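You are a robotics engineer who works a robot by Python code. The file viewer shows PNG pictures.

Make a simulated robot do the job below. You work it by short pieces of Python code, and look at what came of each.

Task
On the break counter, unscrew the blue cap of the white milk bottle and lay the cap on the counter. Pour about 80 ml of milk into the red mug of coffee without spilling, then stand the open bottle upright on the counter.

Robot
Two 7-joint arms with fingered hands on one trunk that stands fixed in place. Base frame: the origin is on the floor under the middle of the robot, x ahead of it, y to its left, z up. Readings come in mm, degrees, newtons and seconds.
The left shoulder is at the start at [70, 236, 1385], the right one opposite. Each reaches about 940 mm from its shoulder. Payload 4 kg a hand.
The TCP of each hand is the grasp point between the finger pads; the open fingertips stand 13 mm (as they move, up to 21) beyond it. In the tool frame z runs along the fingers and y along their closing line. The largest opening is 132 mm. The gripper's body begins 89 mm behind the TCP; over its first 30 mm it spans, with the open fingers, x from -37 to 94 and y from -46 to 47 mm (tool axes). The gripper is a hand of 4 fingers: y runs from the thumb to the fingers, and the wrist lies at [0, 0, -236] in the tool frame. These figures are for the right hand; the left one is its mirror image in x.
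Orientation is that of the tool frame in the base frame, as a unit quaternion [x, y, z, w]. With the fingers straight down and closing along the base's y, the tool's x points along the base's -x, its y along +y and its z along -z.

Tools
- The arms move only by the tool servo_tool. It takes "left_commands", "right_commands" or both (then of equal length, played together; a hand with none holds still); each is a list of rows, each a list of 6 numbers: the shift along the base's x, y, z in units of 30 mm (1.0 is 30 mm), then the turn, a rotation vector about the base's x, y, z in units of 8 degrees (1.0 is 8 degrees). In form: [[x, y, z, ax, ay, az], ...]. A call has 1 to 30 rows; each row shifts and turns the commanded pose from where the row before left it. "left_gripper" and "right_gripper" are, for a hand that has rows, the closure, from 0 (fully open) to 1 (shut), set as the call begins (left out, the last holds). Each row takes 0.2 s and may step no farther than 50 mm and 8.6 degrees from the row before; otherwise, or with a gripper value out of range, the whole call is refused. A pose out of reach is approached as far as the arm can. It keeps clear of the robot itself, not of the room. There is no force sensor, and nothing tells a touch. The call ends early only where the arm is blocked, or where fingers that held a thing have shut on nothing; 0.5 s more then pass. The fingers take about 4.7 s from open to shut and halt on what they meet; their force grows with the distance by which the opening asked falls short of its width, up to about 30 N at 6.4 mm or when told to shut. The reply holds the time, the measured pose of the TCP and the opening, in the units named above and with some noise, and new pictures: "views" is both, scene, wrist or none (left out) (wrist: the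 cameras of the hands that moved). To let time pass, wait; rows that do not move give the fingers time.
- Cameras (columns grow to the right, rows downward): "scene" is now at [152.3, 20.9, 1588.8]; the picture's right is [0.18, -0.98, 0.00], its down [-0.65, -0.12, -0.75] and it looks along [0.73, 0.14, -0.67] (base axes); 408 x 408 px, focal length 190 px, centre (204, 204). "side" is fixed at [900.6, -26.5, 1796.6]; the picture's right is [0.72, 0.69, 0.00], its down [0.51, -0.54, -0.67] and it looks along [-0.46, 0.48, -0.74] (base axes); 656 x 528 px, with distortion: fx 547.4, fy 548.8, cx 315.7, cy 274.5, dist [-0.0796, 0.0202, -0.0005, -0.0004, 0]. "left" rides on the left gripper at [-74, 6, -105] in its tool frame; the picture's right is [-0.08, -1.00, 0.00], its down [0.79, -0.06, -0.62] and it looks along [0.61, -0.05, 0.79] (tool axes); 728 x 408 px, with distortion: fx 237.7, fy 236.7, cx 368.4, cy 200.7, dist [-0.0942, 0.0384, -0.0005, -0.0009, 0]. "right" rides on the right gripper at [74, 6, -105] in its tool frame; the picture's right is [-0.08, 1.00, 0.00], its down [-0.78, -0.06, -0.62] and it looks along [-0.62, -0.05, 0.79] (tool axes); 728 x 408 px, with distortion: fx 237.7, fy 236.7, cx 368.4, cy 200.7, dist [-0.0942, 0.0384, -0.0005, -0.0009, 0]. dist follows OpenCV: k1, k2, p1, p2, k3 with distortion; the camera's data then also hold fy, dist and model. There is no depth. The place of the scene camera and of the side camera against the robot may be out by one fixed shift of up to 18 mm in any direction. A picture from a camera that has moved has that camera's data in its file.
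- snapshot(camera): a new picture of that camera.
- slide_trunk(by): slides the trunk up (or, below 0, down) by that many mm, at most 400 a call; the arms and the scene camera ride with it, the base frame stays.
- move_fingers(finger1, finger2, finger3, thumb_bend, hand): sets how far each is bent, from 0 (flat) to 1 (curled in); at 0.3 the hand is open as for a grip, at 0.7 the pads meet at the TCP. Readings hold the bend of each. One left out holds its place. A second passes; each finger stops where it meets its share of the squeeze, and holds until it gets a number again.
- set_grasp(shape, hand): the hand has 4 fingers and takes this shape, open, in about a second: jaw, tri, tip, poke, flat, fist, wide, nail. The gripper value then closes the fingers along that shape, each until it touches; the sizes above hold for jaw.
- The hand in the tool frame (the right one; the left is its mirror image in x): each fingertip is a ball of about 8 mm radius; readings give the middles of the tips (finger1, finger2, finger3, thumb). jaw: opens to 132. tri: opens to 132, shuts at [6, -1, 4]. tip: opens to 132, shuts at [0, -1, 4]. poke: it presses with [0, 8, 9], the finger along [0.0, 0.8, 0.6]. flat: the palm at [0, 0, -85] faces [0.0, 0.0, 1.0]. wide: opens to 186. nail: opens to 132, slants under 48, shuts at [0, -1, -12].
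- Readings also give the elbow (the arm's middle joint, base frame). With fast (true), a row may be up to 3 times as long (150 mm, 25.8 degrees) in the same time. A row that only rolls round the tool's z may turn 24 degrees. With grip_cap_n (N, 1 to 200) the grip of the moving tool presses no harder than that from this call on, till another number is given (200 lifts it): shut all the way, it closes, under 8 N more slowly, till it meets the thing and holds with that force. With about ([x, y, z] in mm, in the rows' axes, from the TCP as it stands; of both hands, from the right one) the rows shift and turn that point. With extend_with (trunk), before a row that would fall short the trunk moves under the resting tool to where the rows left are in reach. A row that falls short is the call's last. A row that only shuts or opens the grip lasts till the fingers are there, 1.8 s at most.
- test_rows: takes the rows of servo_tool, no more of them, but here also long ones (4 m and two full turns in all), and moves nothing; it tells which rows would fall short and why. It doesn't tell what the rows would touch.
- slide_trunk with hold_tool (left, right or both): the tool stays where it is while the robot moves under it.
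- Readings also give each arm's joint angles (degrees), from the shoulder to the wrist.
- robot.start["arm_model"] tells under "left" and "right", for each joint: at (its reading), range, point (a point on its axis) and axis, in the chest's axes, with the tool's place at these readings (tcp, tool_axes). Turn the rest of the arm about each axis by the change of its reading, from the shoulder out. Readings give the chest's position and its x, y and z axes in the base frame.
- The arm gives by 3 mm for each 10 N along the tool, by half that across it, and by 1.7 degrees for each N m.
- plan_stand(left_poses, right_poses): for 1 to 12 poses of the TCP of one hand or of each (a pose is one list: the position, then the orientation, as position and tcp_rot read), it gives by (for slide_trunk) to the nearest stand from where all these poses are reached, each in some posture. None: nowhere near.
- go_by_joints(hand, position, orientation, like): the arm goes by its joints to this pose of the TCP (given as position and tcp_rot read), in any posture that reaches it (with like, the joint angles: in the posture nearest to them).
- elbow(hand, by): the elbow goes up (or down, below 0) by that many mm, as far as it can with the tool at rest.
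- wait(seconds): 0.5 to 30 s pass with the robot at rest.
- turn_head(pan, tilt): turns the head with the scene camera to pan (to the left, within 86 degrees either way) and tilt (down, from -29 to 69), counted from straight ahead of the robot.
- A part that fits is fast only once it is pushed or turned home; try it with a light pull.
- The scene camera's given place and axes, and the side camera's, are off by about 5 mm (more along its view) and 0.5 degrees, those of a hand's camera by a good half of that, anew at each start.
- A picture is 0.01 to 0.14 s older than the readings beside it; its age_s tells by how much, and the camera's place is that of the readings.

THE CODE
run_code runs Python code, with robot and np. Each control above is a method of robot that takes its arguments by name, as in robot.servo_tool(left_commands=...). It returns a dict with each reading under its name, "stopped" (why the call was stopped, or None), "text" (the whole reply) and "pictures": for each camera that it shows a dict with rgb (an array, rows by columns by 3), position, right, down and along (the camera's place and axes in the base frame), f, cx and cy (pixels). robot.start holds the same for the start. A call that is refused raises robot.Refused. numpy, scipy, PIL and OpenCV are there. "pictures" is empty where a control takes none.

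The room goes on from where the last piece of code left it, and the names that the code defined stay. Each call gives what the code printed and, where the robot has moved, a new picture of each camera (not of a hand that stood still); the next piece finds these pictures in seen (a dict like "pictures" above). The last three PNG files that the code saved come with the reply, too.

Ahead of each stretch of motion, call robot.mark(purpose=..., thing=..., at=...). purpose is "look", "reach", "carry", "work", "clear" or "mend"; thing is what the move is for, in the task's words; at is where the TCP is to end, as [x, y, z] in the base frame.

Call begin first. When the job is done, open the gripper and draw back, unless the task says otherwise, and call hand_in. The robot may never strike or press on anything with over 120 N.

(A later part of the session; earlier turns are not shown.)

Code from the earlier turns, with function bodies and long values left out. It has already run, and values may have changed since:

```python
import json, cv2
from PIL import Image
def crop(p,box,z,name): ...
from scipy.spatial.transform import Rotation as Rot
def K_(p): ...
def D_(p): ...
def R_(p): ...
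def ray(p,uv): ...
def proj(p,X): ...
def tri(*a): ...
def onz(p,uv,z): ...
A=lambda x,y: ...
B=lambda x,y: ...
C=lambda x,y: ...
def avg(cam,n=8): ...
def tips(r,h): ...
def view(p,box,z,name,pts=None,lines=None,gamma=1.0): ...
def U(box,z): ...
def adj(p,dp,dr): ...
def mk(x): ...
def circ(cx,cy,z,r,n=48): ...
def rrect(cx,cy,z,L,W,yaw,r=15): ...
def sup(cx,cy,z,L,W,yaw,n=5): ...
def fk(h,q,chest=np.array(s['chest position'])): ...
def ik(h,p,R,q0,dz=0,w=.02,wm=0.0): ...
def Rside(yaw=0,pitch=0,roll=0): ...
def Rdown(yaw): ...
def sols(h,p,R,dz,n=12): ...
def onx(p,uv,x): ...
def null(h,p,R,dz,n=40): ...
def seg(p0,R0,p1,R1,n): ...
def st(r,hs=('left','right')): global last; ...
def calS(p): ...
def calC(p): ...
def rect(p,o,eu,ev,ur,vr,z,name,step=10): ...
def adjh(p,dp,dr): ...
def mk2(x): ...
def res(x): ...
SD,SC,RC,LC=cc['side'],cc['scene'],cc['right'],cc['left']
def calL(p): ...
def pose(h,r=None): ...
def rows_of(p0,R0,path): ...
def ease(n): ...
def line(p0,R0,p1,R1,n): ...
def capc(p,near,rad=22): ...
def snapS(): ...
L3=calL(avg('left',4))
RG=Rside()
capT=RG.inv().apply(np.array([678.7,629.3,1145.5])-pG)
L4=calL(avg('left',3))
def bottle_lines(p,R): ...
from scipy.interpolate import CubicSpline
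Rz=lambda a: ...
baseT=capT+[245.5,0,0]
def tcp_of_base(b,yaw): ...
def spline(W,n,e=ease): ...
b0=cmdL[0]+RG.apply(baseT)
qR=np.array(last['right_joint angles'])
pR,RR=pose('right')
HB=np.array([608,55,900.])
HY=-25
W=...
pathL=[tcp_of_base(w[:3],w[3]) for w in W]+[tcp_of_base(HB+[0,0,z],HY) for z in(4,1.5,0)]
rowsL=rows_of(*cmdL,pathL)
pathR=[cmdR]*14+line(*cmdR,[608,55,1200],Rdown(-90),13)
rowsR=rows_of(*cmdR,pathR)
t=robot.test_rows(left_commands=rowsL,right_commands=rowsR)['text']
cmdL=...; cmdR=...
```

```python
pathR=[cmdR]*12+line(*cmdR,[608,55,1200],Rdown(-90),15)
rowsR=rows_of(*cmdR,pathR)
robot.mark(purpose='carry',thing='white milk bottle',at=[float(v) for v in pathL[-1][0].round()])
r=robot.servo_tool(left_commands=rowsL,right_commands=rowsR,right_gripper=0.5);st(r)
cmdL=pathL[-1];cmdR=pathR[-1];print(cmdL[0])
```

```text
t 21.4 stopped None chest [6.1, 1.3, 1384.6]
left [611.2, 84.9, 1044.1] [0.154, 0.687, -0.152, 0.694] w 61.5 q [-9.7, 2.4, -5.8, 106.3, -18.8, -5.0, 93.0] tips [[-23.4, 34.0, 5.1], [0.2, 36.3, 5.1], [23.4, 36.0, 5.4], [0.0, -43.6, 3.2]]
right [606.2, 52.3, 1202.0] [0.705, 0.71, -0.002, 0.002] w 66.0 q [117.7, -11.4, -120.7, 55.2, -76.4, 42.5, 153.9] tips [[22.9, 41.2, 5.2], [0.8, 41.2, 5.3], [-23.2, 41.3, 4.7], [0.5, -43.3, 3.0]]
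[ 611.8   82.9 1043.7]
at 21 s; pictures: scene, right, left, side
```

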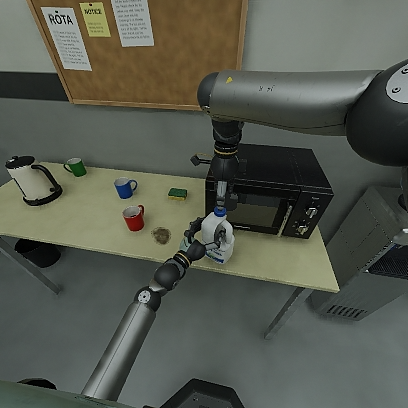

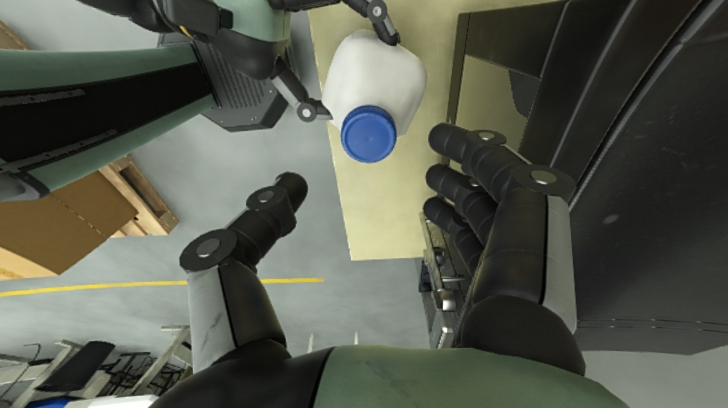

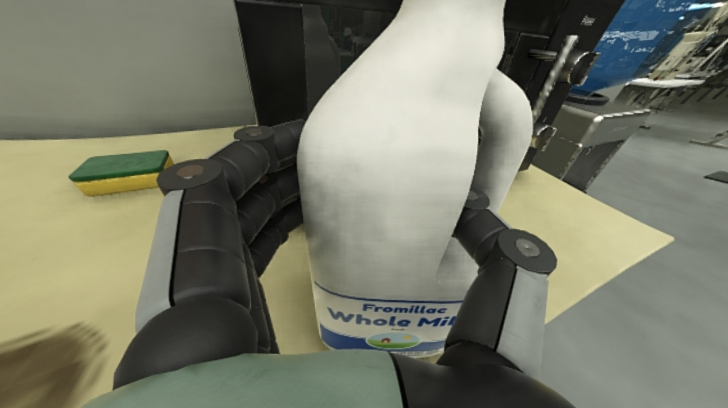

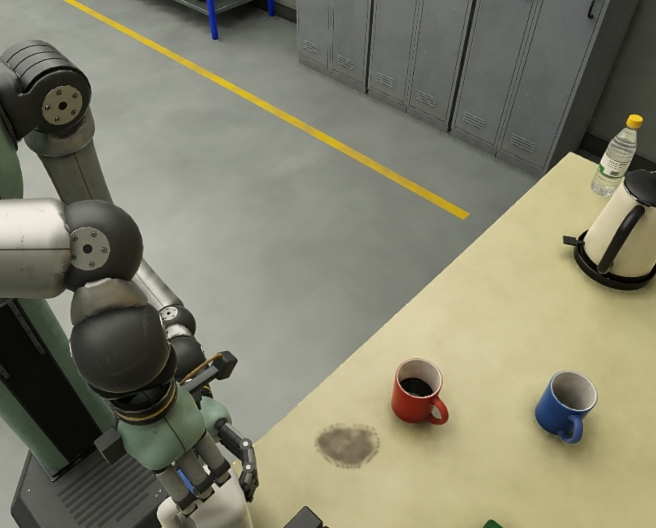

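```python
ps=[robot.snapshot(camera='right')['pictures']['right'] for _ in range(6)]
print(np.array([q['position'] for q in ps]))
R5=dict(ps[-1]);R5['rgb']=np.mean([q['rgb'].astype(float) for q in ps],0)
SC5=calC(avg('scene',5));SD5=calS(avg('side',5));L5=calL(avg('left',3))
LB=bottle_lines(*cmdL)+[circ(608,55,1132.5,20)]
view(R5,(240,80,520,260),5,'a.png',tips(r,'right'),lines=[LB[0],LB[-1]],gamma=.6)
view(SC5,(170,165,260,275),9,'b.png',np.vstack([tips(r,'right'),tips(r,'left')]),lines=LB,gamma=.7)
Image.fromarray(np.hstack([L3['rgb'][:,280:540],L4['rgb'][:,280:540],L5['rgb'][:,280:540]]).astype(np.uint8)).resize((1560,816)).save('c.png')
def slip(La,Lb):
    g=lambda L:np.ascontiguousarray(np.asarray(L['rgb'],np.float32)[290:348,322:440,0])
    M=np.eye(2,3,dtype='f');cc_,M=cv2.findTransformECC(g(La),g(Lb),M,cv2.MOTION_TRANSLATION);return M[:,2]
print(slip(L3,L4),slip(L3,L5))
```

```text
[[ 611.7  127.4 1307.2]
 [ 611.7  127.4 1307.2]
 [ 611.7  127.4 1307.2]
 [ 611.7  127.4 1307.2]
 [ 611.7  127.4 1307.2]
 [ 611.7  127.4 1307.2]]
[-0.4  1.1] [-0.2  0.7]
at 21 s; pictures: a.png, b.png, c.png
```

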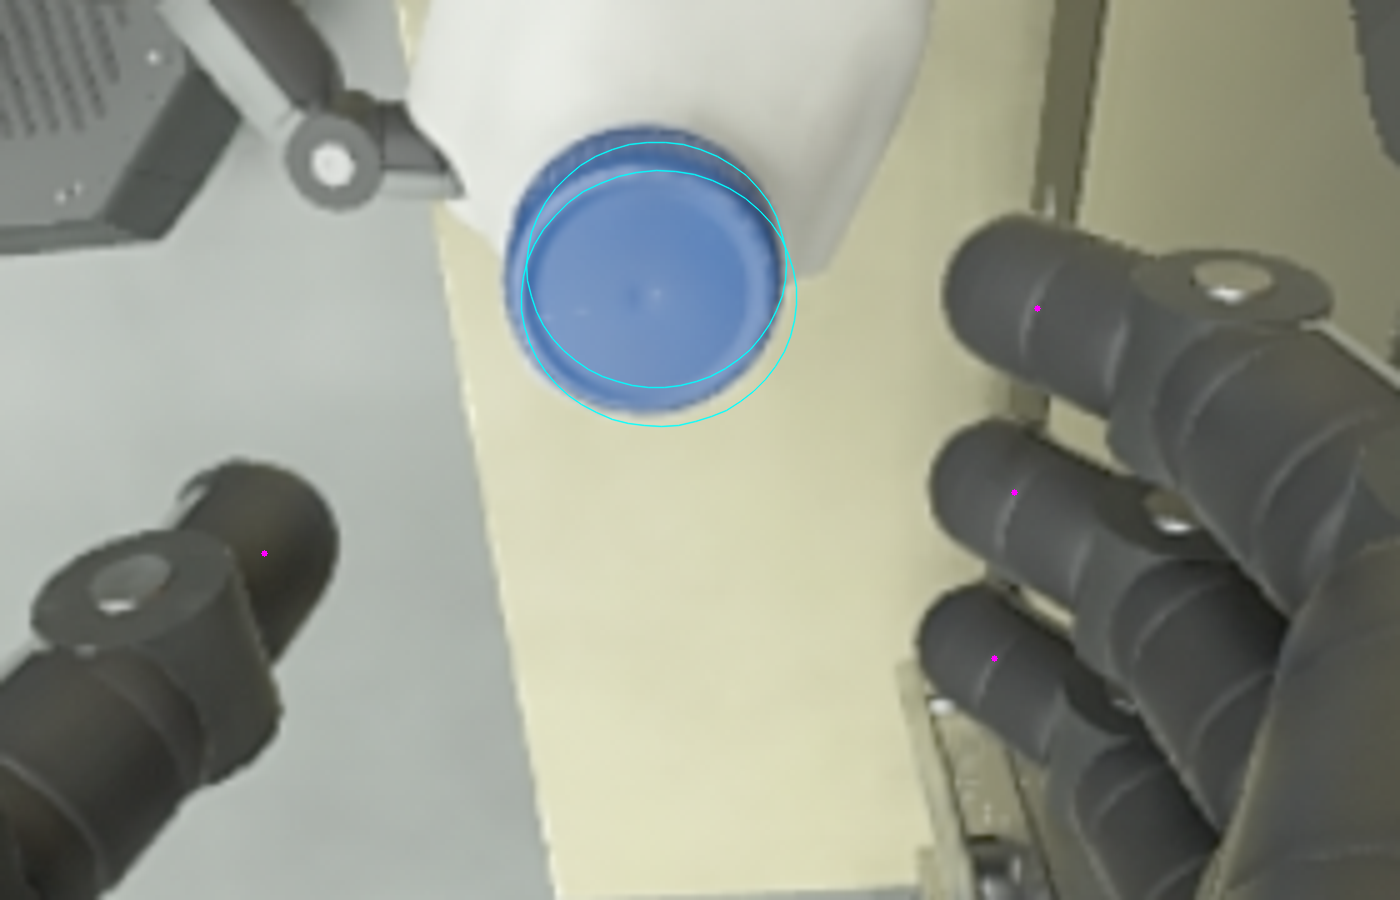

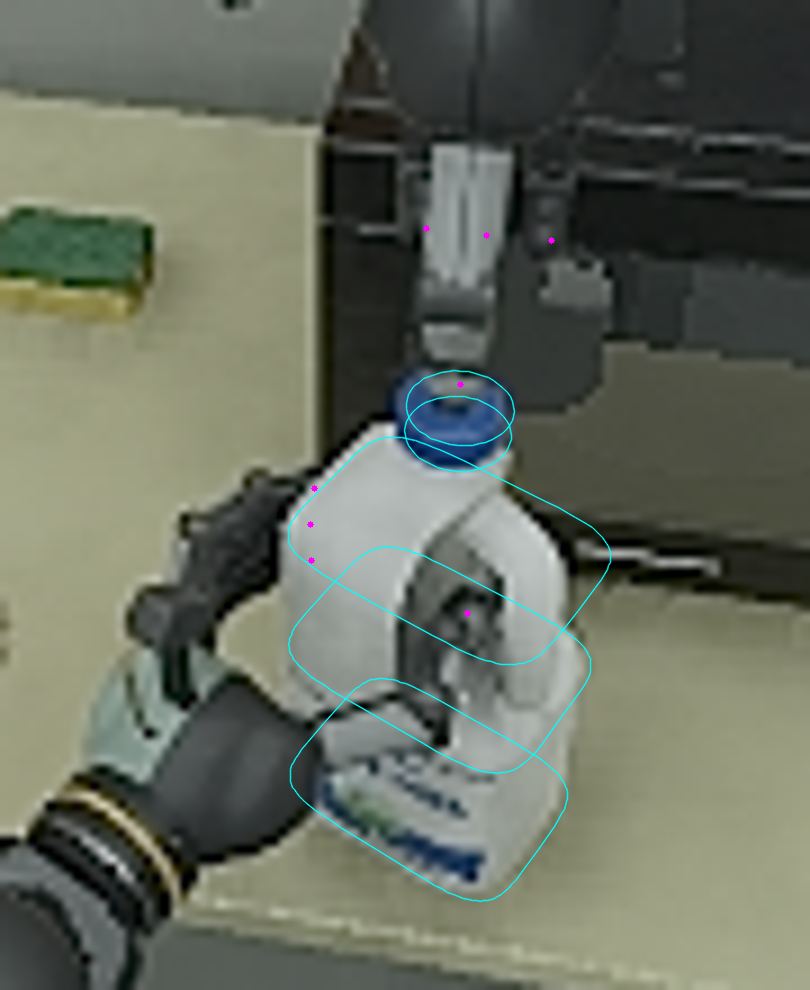

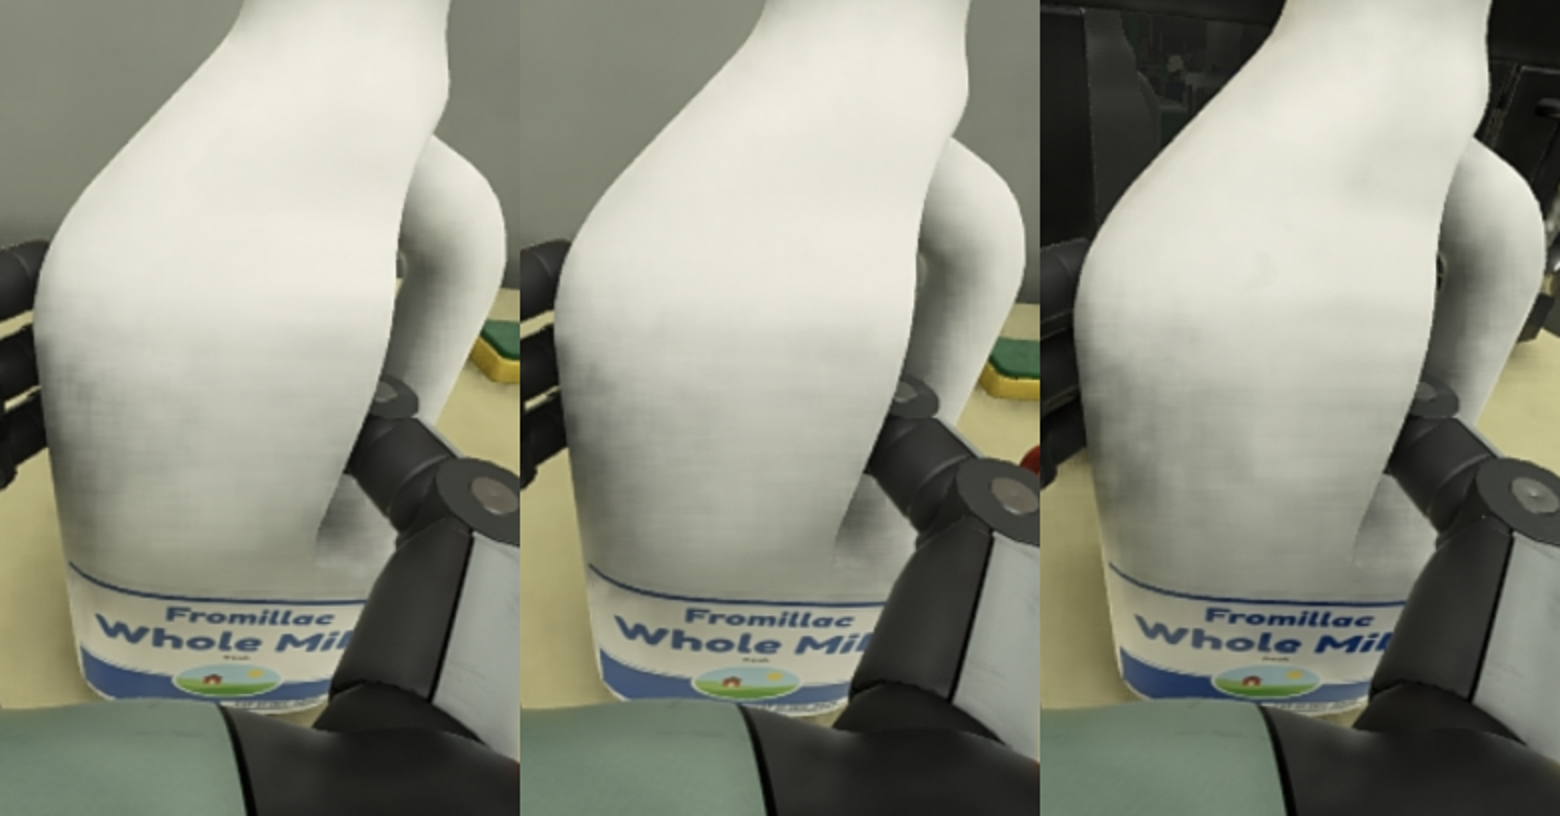

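```python
robot.mark(purpose='reach',thing='blue cap',at=[607,55,1142.5])
tg=cmdR[0]+[0.5,2.4,-59.5]
r=robot.servo_tool(right_commands=rows_of(*cmdR,line(*cmdR,tg,cmdR[1],5)),right_gripper=0.57);st(r,['right']);cmdR=(tg,cmdR[1])
R6=robot.snapshot(camera='right')['pictures']['right']
view(R6,(240,80,520,280),4,'a.png',tips(r,'right'),lines=[circ(605.8,55.9,1145.5,20),circ(605.8,55.9,1132.5,20)],gamma=.6)
r=robot.servo_tool(right_commands=[[0]*6],right_gripper=1.0);st(r)
R7=avg('right',4);L7=calL(avg('left',3))
view(R7,(240,80,520,280),4,'b.png',tips(r,'right'),lines=[circ(605.8,55.9,1145.5,20),circ(605.8,55.9,1132.5,20)],gamma=.6)
print(slip(L3,L7))
```

```text
t 22.8 stopped None chest [6.2, 1.5, 1384.6]
right [606.1, 54.6, 1141.3] [0.705, 0.709, -0.003, 0.001] w 56.4 q [111.4, -10.2, -119.2, 57.5, -73.2, 35.1, 157.1] tips [[23.8, 35.5, 5.8], [0.7, 35.8, 6.0], [-22.7, 36.4, 5.5], [0.7, -37.9, 4.4]]
t 25.3 stopped None chest [6.4, 1.4, 1384.6]
left [613.2, 84.7, 1044.8] [0.153, 0.688, -0.152, 0.693] w 61.4 q [-9.7, 2.3, -5.8, 106.3, -18.8, -5.2, 93.1] tips [[-23.4, 34.0, 5.1], [0.2, 36.3, 5.1], [23.4, 36.0, 5.4], [0.0, -43.6, 3.2]]
right [606.3, 54.5, 1140.9] [0.705, 0.709, -0.002, 0.001] w 29.1 q [111.4, -10.1, -119.2, 57.7, -73.2, 34.9, 157.2] tips [[22.9, 16.5, 5.1], [0.3, 29.3, 4.9], [-22.7, 15.1, 5.3], [-1.0, -23.6, 3.0]]
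[-0.1  1. ]
at 25 s; pictures: scene, right, left, side, a.png, b.png
```

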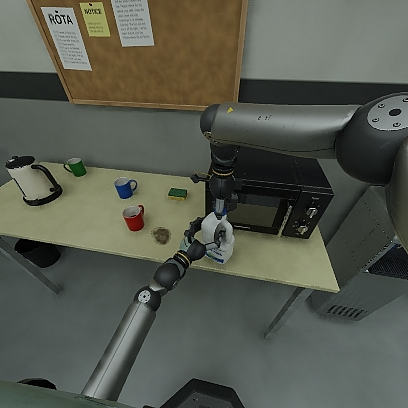

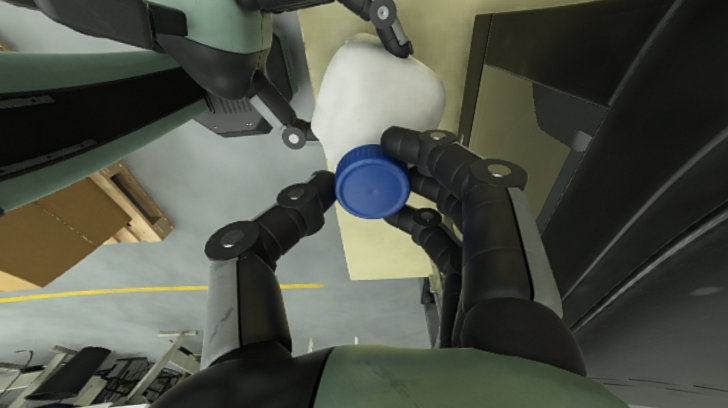

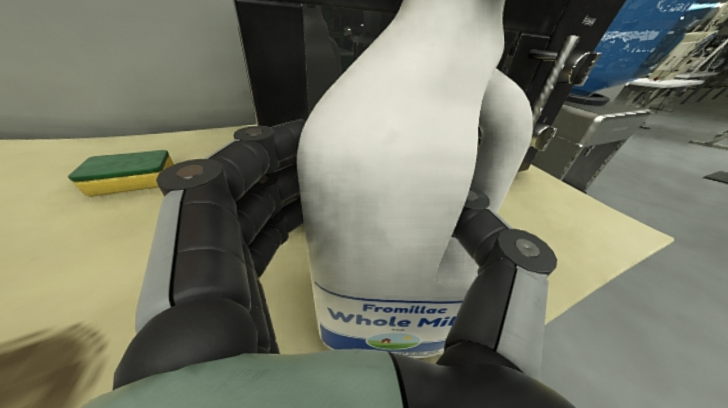

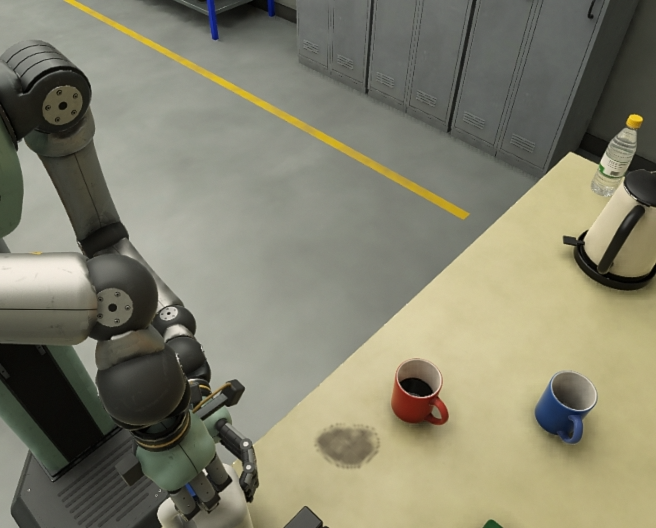

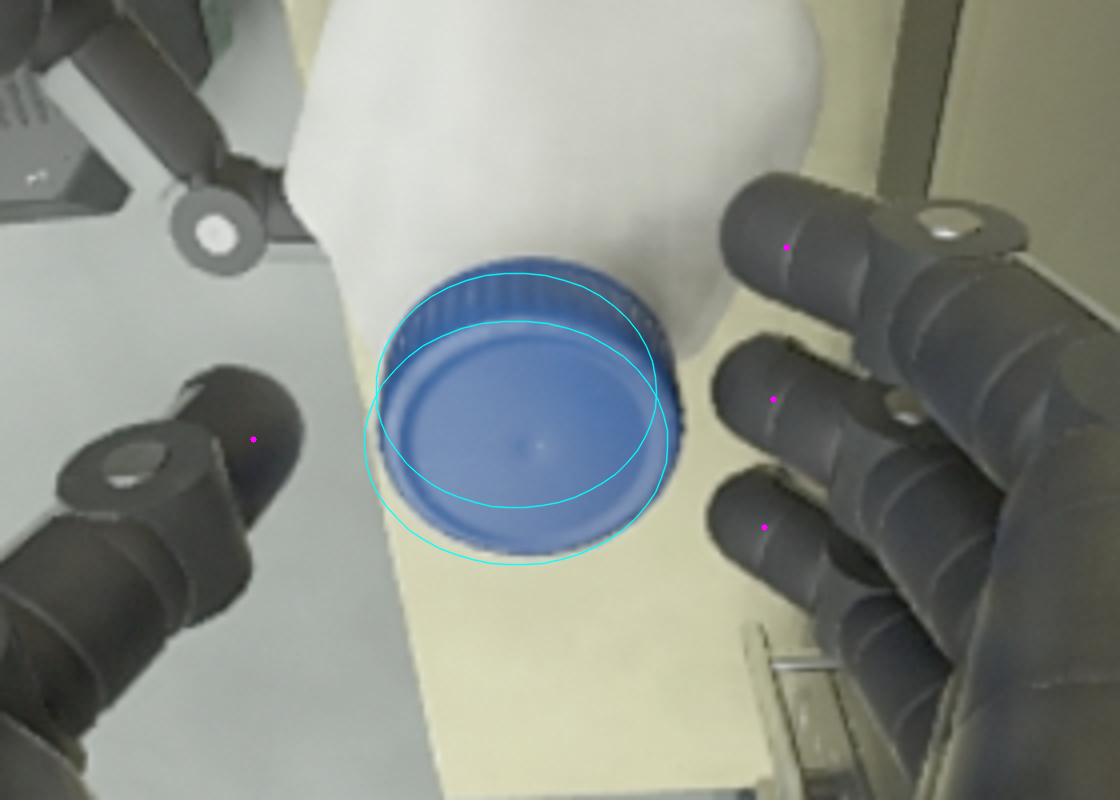

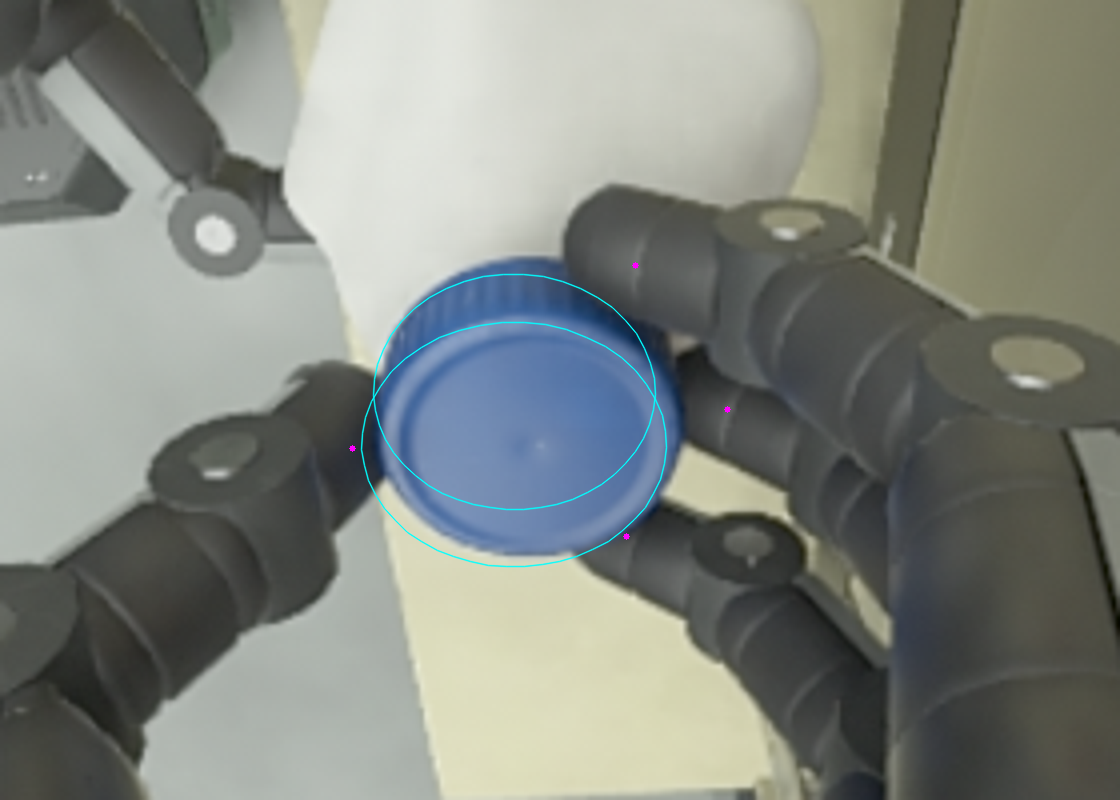

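```python
capoff=np.array([0.3,2.6,0])
def turnpath(cmd,degs,pitch=3.0):
    p,R=cmd;cen=p+R.apply(capoff);out=[]
    for a_ in np.cumsum(degs):
        Rn=Rz(a_)*R;out.append((cen+[0,0,pitch*a_/360]-Rn.apply(capoff),Rn))
    return out
robot.mark(purpose='work',thing='blue cap',at=[607,55,1145])
path=turnpath(cmdR,[4,6,8,8.5,8.5,8.5,8.5])
r=robot.servo_tool(right_commands=rows_of(*cmdR,path));st(r);cmdR=path[-1]
R8=avg('right',4);L8=calL(avg('left',3));print(slip(L3,L8))
view(R8,(240,80,520,280),4,'b.png',gamma=.6)
```

```text
t 27.2 stopped None chest [6.0, 1.1, 1384.7]
left [613.2, 84.4, 1044.9] [0.152, 0.688, -0.151, 0.693] w 61.5 q [-9.6, 2.2, -5.9, 106.3, -18.7, -5.2, 93.0] tips [[-23.4, 34.0, 5.1], [0.2, 36.3, 5.1], [23.4, 36.0, 5.4], [0.0, -43.6, 3.2]]
right [607.2, 52.6, 1141.7] [0.323, 0.946, 0.0, 0.004] w 28.7 q [116.1, -10.6, -127.6, 62.8, -62.0, 41.1, 113.0] tips [[22.7, 15.8, 4.9], [0.3, 29.3, 4.9], [-22.7, 15.1, 5.3], [0.6, -23.4, 3.0]]
[-0.1  1.2]
at 27 s; pictures: scene, right, side, b.png
```

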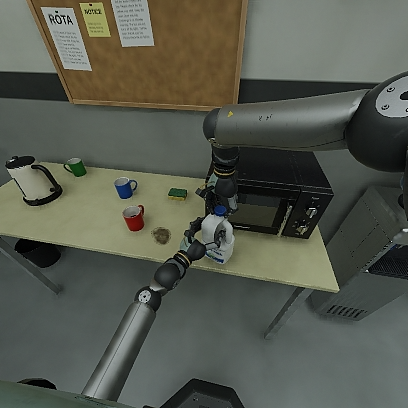

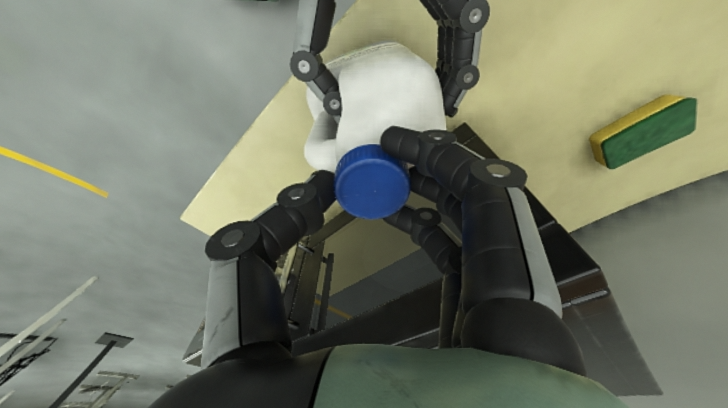

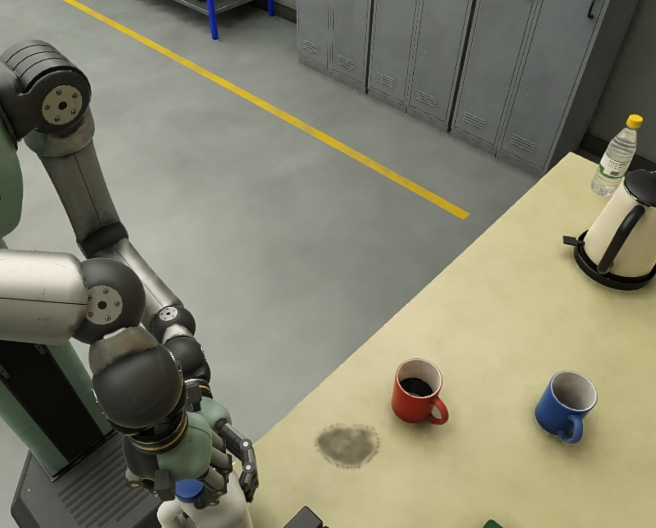

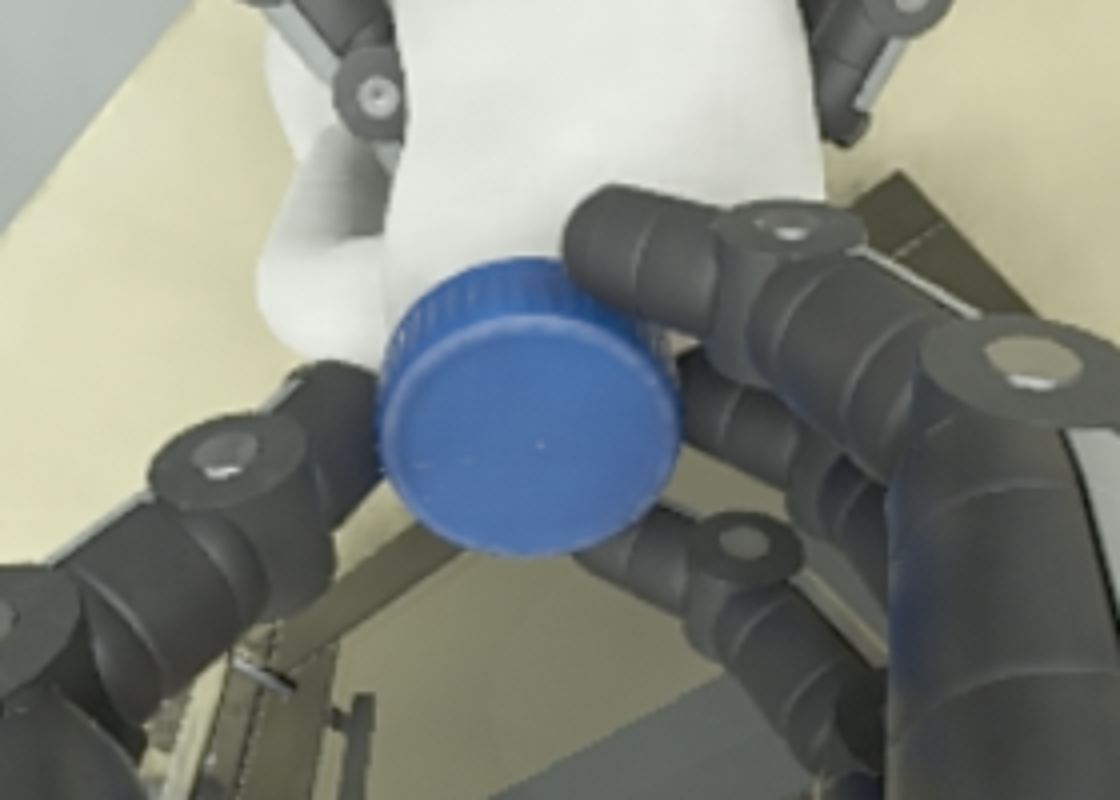

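```python
for tot in(310,300,290,280,270):
    path=turnpath(cmdR,[tot/26]*26)
    t=robot.test_rows(right_commands=rows_of(*cmdR,path))['text'];print(tot,t.split('\n')[0])
    if 'short' not in t:break
r=robot.servo_tool(right_commands=rows_of(*cmdR,path),fast=True);st(r);cmdR=path[-1]
R9=avg('right',4);L9=calL(avg('left',3));print(slip(L3,L9),cmdR[0])
view(R9,(240,80,520,280),4,'b.png',gamma=.6)
SC9=calC(avg('scene',5));view(SC9,(190,185,250,245),14,'a.png',tips(r,'right'),gamma=.7)
```

```text
310 every row is in reach
t 32.9 stopped None chest [6.0, 1.5, 1383.0]
left [612.8, 84.8, 1044.7] [0.153, 0.688, -0.152, 0.693] w 61.4 q [-9.6, 2.3, -5.9, 106.3, -18.8, -5.2, 93.0] tips [[-23.4, 34.0, 5.1], [0.2, 36.3, 5.1], [23.4, 36.0, 5.4], [0.0, -43.6, 3.2]]
right [606.8, 55.4, 1145.3] [0.708, 0.706, 0.002, 0.006] w 28.7 q [125.8, -15.8, -145.3, 70.7, -32.6, 50.8, -173.5] tips [[22.7, 15.8, 4.9], [0.3, 29.3, 4.9], [-22.7, 14.2, 4.6], [-0.1, -22.5, 2.9]]
[-0.2  0.9] [ 608.5   57.3 1143.5]
at 33 s; pictures: scene, right, side, b.png, a.png
```

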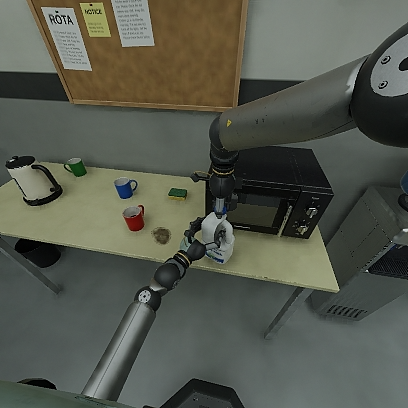

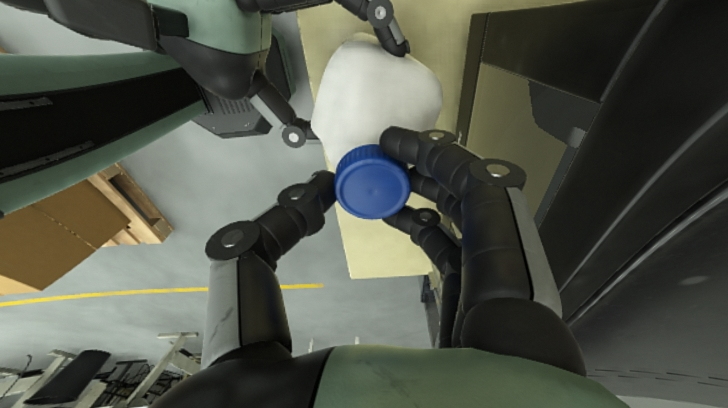

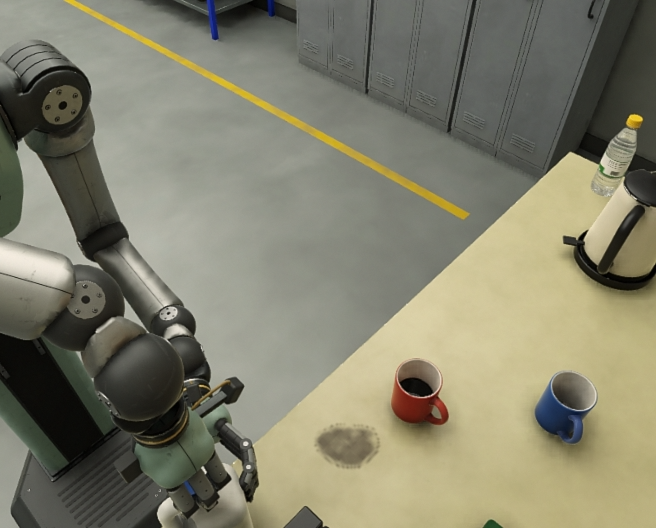

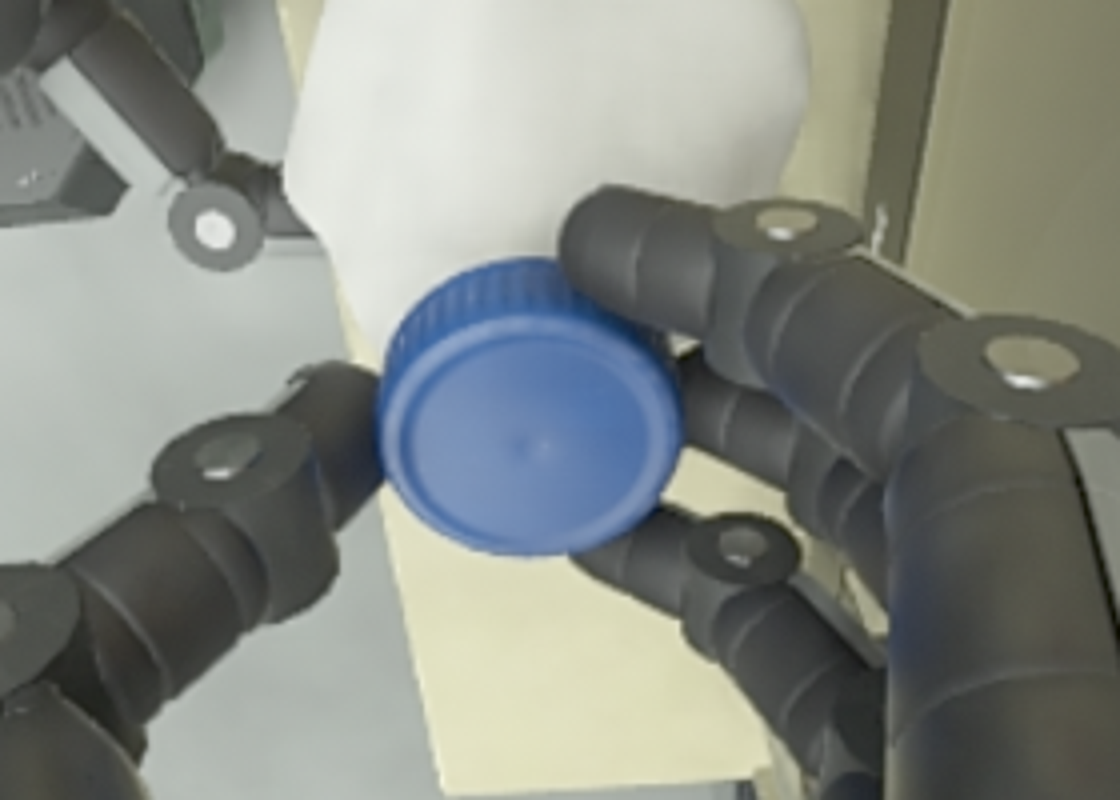

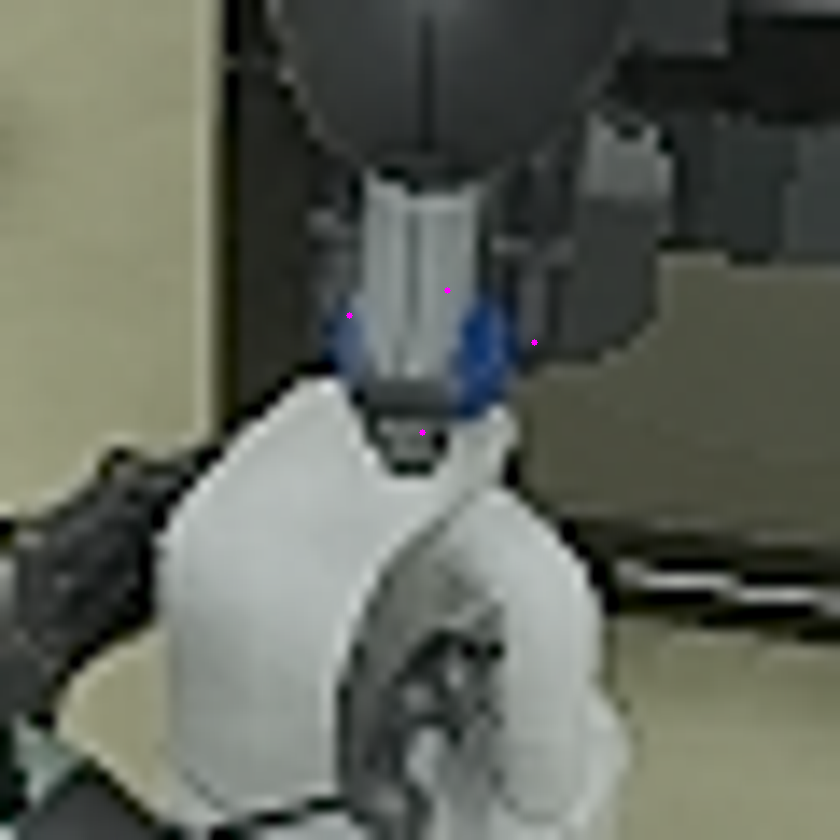

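```python
SD9=calS(avg('side',3))
path=[(cmdR[0]+[0,0,z],cmdR[1]) for z in(2,4)]
r=robot.servo_tool(right_commands=rows_of(*cmdR,path));st(r);cmdR=path[-1]
R10=avg('right',4);L10=calL(avg('left',3));print(slip(L3,L10),cmdR[0])
def shift(Pa,Pb,box):
    g=lambda L:np.ascontiguousarray(np.asarray(L['rgb'],np.float32)[box[1]:box[3],box[0]:box[2],2])
    M=np.eye(2,3,dtype='f');cc_,M=cv2.findTransformECC(g(Pa),g(Pb),M,cv2.MOTION_TRANSLATION);return [round(float(v),2) for v in M[:,2]]
for n,bx in dict(jug_right=(420,60,455,125),thumb=(275,118,315,152),finger=(368,2,412,55),cap=(340,160,385,222)).items():print(n,shift(R7,R9,bx),shift(R9,R10,bx))
print('left bg',shift(L9,L10,(60,140,180,200)),shift(L7,L9,(60,140,180,200)))
```

```text
t 33.6 stopped None chest [6.2, 1.4, 1383.0]
left [612.9, 84.7, 1044.8] [0.152, 0.688, -0.151, 0.693] w 61.4 q [-9.6, 2.3, -5.8, 106.3, -18.8, -5.2, 93.0] tips [[-23.4, 34.0, 5.1], [0.2, 36.3, 5.1], [23.4, 36.0, 5.4], [0.0, -43.6, 3.2]]
right [605.0, 55.0, 1148.4] [0.708, 0.706, 0.001, 0.004] w 28.7 q [126.2, -15.6, -145.0, 70.9, -32.8, 51.0, -173.3] tips [[22.7, 15.8, 4.9], [0.3, 29.3, 4.9], [-22.8, 15.3, 5.0], [-0.6, -23.5, 3.2]]
[-0.2  1. ] [ 608.5   57.3 1147.5]
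jug_right [-1.12, -0.11] [-0.28, -0.61]
thumb [-0.14, -1.24] [1.91, -1.03]
finger [-2.76, -0.53] [0.35, 0.38]
cap [-0.59, 0.48] [-0.07, -0.22]
left bg [-0.1, 0.21] [0.49, -0.09]
at 34 s; pictures: scene, right, left, side
```

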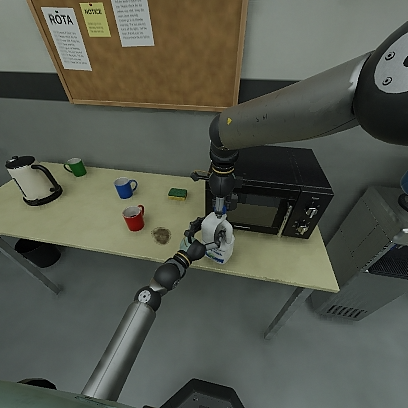

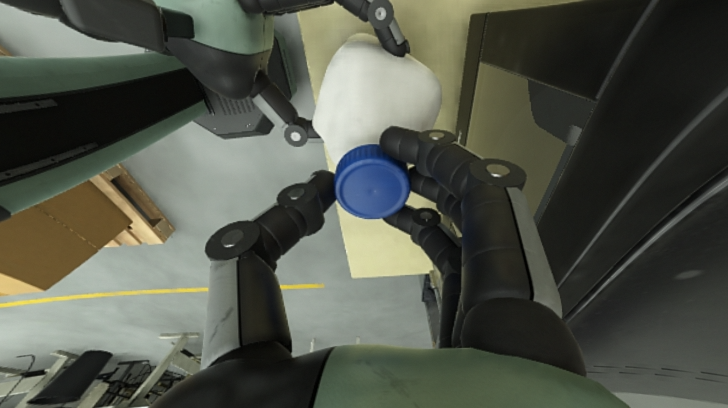

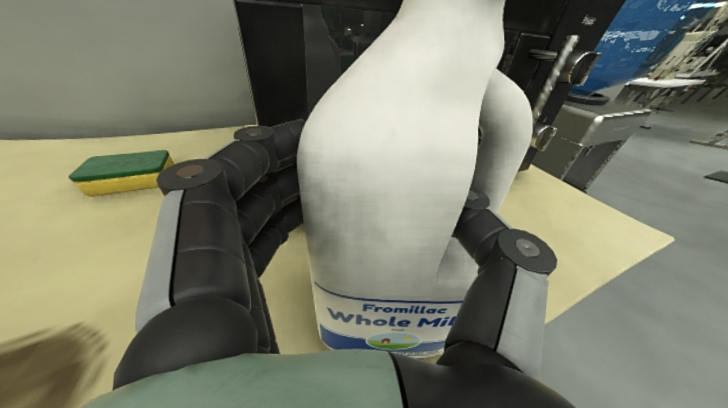

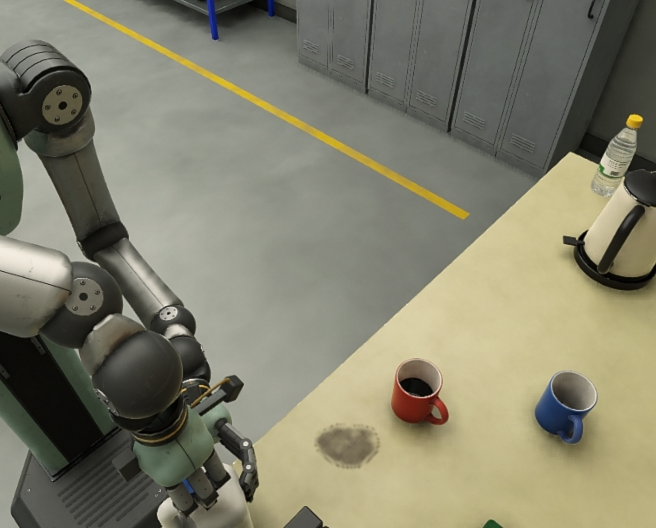

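```python
robot.mark(purpose='carry',thing='blue cap',at=[610,-90,910])
path=[(cmdR[0]+[0,0,z],cmdR[1]) for z in(3,6)]
r=robot.servo_tool(right_commands=rows_of(*cmdR,path));st(r,['right']);cmdR=path[-1]
R11=avg('right',2);L11=calL(avg('left',2))
sb=shift(L9,L11,(60,140,180,200));scp=shift(R10,R11,(340,160,385,222));print(sb,scp,slip(L3,L11))
if abs(sb[1])<.6 and np.linalg.norm(scp)<.8:
    path=[(cmdR[0]+[0,0,z],Rz(a_)*cmdR[1]) for z,a_ in((6,0),(14,-3),(23,-9),(30,-16))]
    r=robot.servo_tool(right_commands=rows_of(*cmdR,path));st(r,['right']);cmdR=path[-1]
R11=avg('right',4)
view(R11,(280,20,480,240),5,'b.png')
```

```text
t 34.4 stopped None chest [6.3, 1.4, 1383.0]
right [606.0, 54.6, 1155.6] [0.708, 0.706, 0.0, 0.005] w 28.7 q [126.8, -15.6, -145.0, 70.8, -32.8, 51.6, -173.4] tips [[22.7, 15.8, 4.9], [0.3, 29.3, 4.9], [-22.8, 15.3, 5.0], [-0.6, -23.5, 3.2]]
[0.19, 0.41] [0.04, -0.06] [-0.   1.1]
t 35.6 stopped None chest [6.3, 1.5, 1383.0]
right [605.4, 55.0, 1185.6] [0.799, 0.601, -0.001, 0.004] w 28.7 q [128.4, -14.7, -141.9, 69.1, -38.9, 54.4, -161.9] tips [[22.7, 15.8, 4.9], [0.3, 29.3, 4.9], [-22.8, 15.3, 5.0], [-0.6, -23.5, 3.2]]
at 36 s; pictures: scene, right, side, b.png
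```

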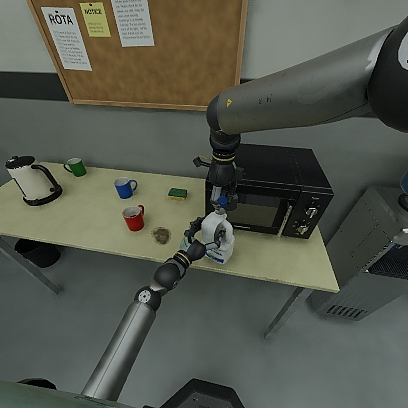

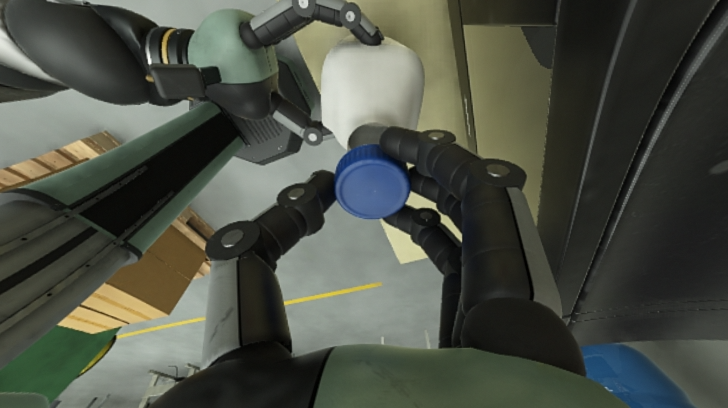

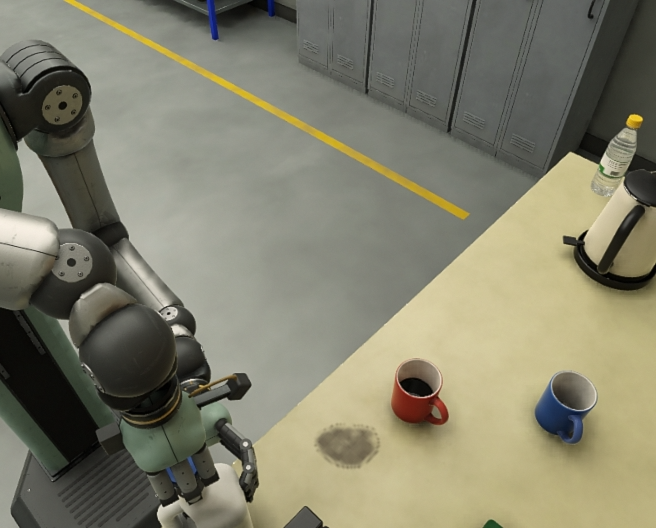

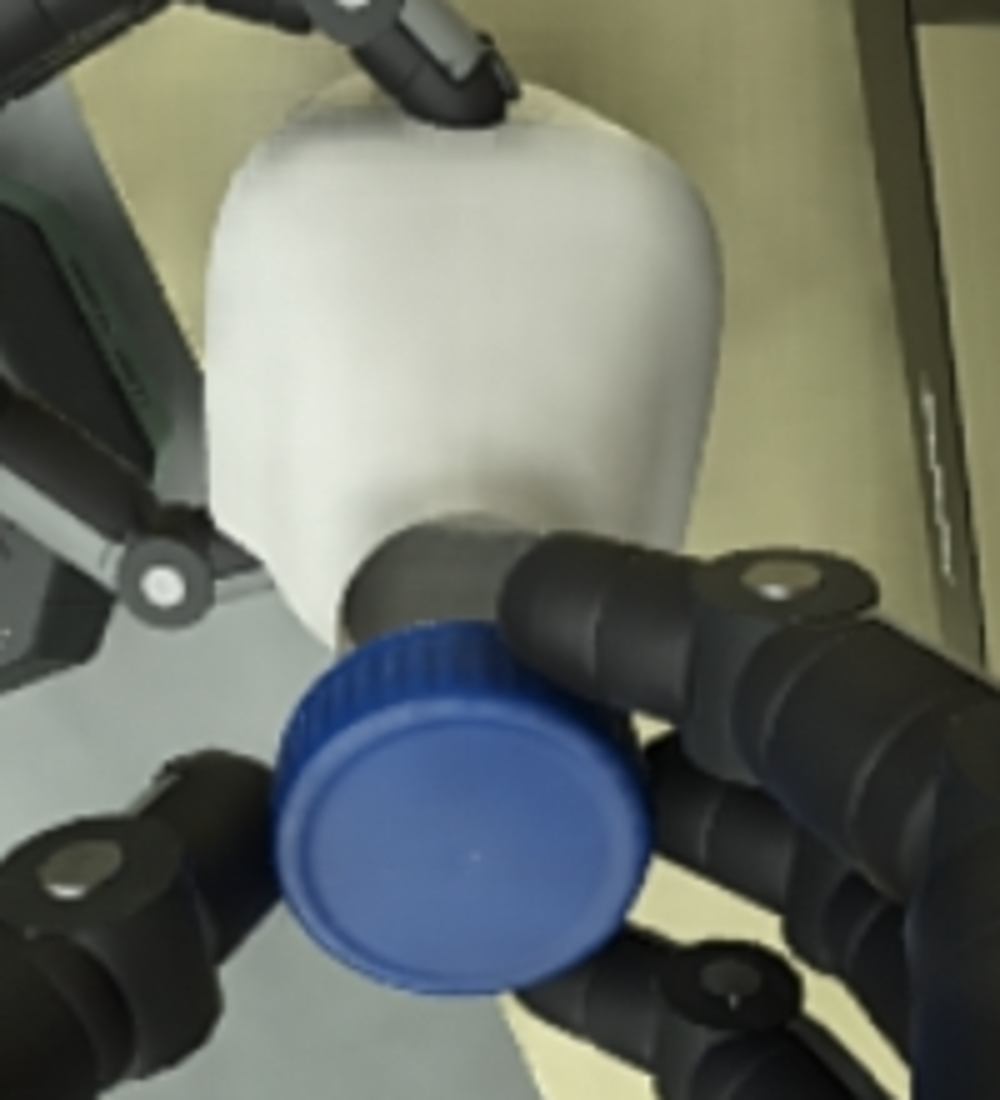

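```python
y0=-88-16
W=spline([[*cmdR[0],y0],[612,-8,1186,-107],[614,-95,1160,-113],[614,-138,1070,-119],[614,-142,980,-121],[614,-142,930,-121]],17)
pathC=[(w[:3],Rdown(w[3])) for w in W];print(W.T.round(0))
print(robot.test_rows(right_commands=rows_of(*cmdR,pathC))['text'])
robot.mark(purpose='carry',thing='blue cap',at=[612,-144,914])
r=robot.servo_tool(right_commands=rows_of(*cmdR,pathC[:4]));st(r,['right']);cmdR=pathC[3]
R12=avg('right',8);u=proj(R12,[607,56,1143])[0];print(u,R12['position'])
bx=(int(u[0])-50,max(0,int(u[1])-45),int(u[0])+50,int(u[1])+45)
view(R12,bx,9,'a.png',gamma=.6,lines=[circ(607,56.5,1143,18)])
SD12=calS(avg('side',6));view(SD12,(150,440,270,528),8,'b.png',gamma=.7,lines=[circ(607,56.5,1143,18)])
```

```text
[[ 609.  610.  611.  612.  613.  614.  614.  614.  614.  614.  614.  614.  614.  614.  614.  614.  614.]
 [  44.   27.    6.  -17.  -43.  -70.  -94. -113. -126. -135. -140. -142. -142. -142. -142. -142. -142.]
 [1185. 1186. 1186. 1185. 1182. 1175. 1161. 1140. 1114. 1085. 1056. 1029. 1004.  981.  961.  944.  930.]
 [-105. -105. -106. -108. -109. -111. -113. -115. -117. -118. -120. -120. -121. -121. -121. -121. -121.]]
every row is in reach
right fingertips at the last pose, as now bent (base frame): [[637.0, -133.0, 926.0], [636.0, -159.0, 926.0], [611.0, -171.0, 926.0], [591.0, -130.0, 928.0]]
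t 37.0 stopped None chest [6.4, 1.3, 1383.0]
right [606.3, -18.9, 1188.9] [0.817, 0.577, -0.002, 0.002] w 28.7 q [131.2, -5.8, -143.8, 78.1, -38.5, 50.6, -162.7] tips [[22.7, 15.8, 4.9], [0.3, 29.3, 4.9], [-22.8, 15.3, 5.0], [-0.6, -23.5, 3.2]]
[312.7  38.8] [ 637.6   50.9 1293.6]
at 37 s; pictures: scene, right, side, a.png, b.png
```

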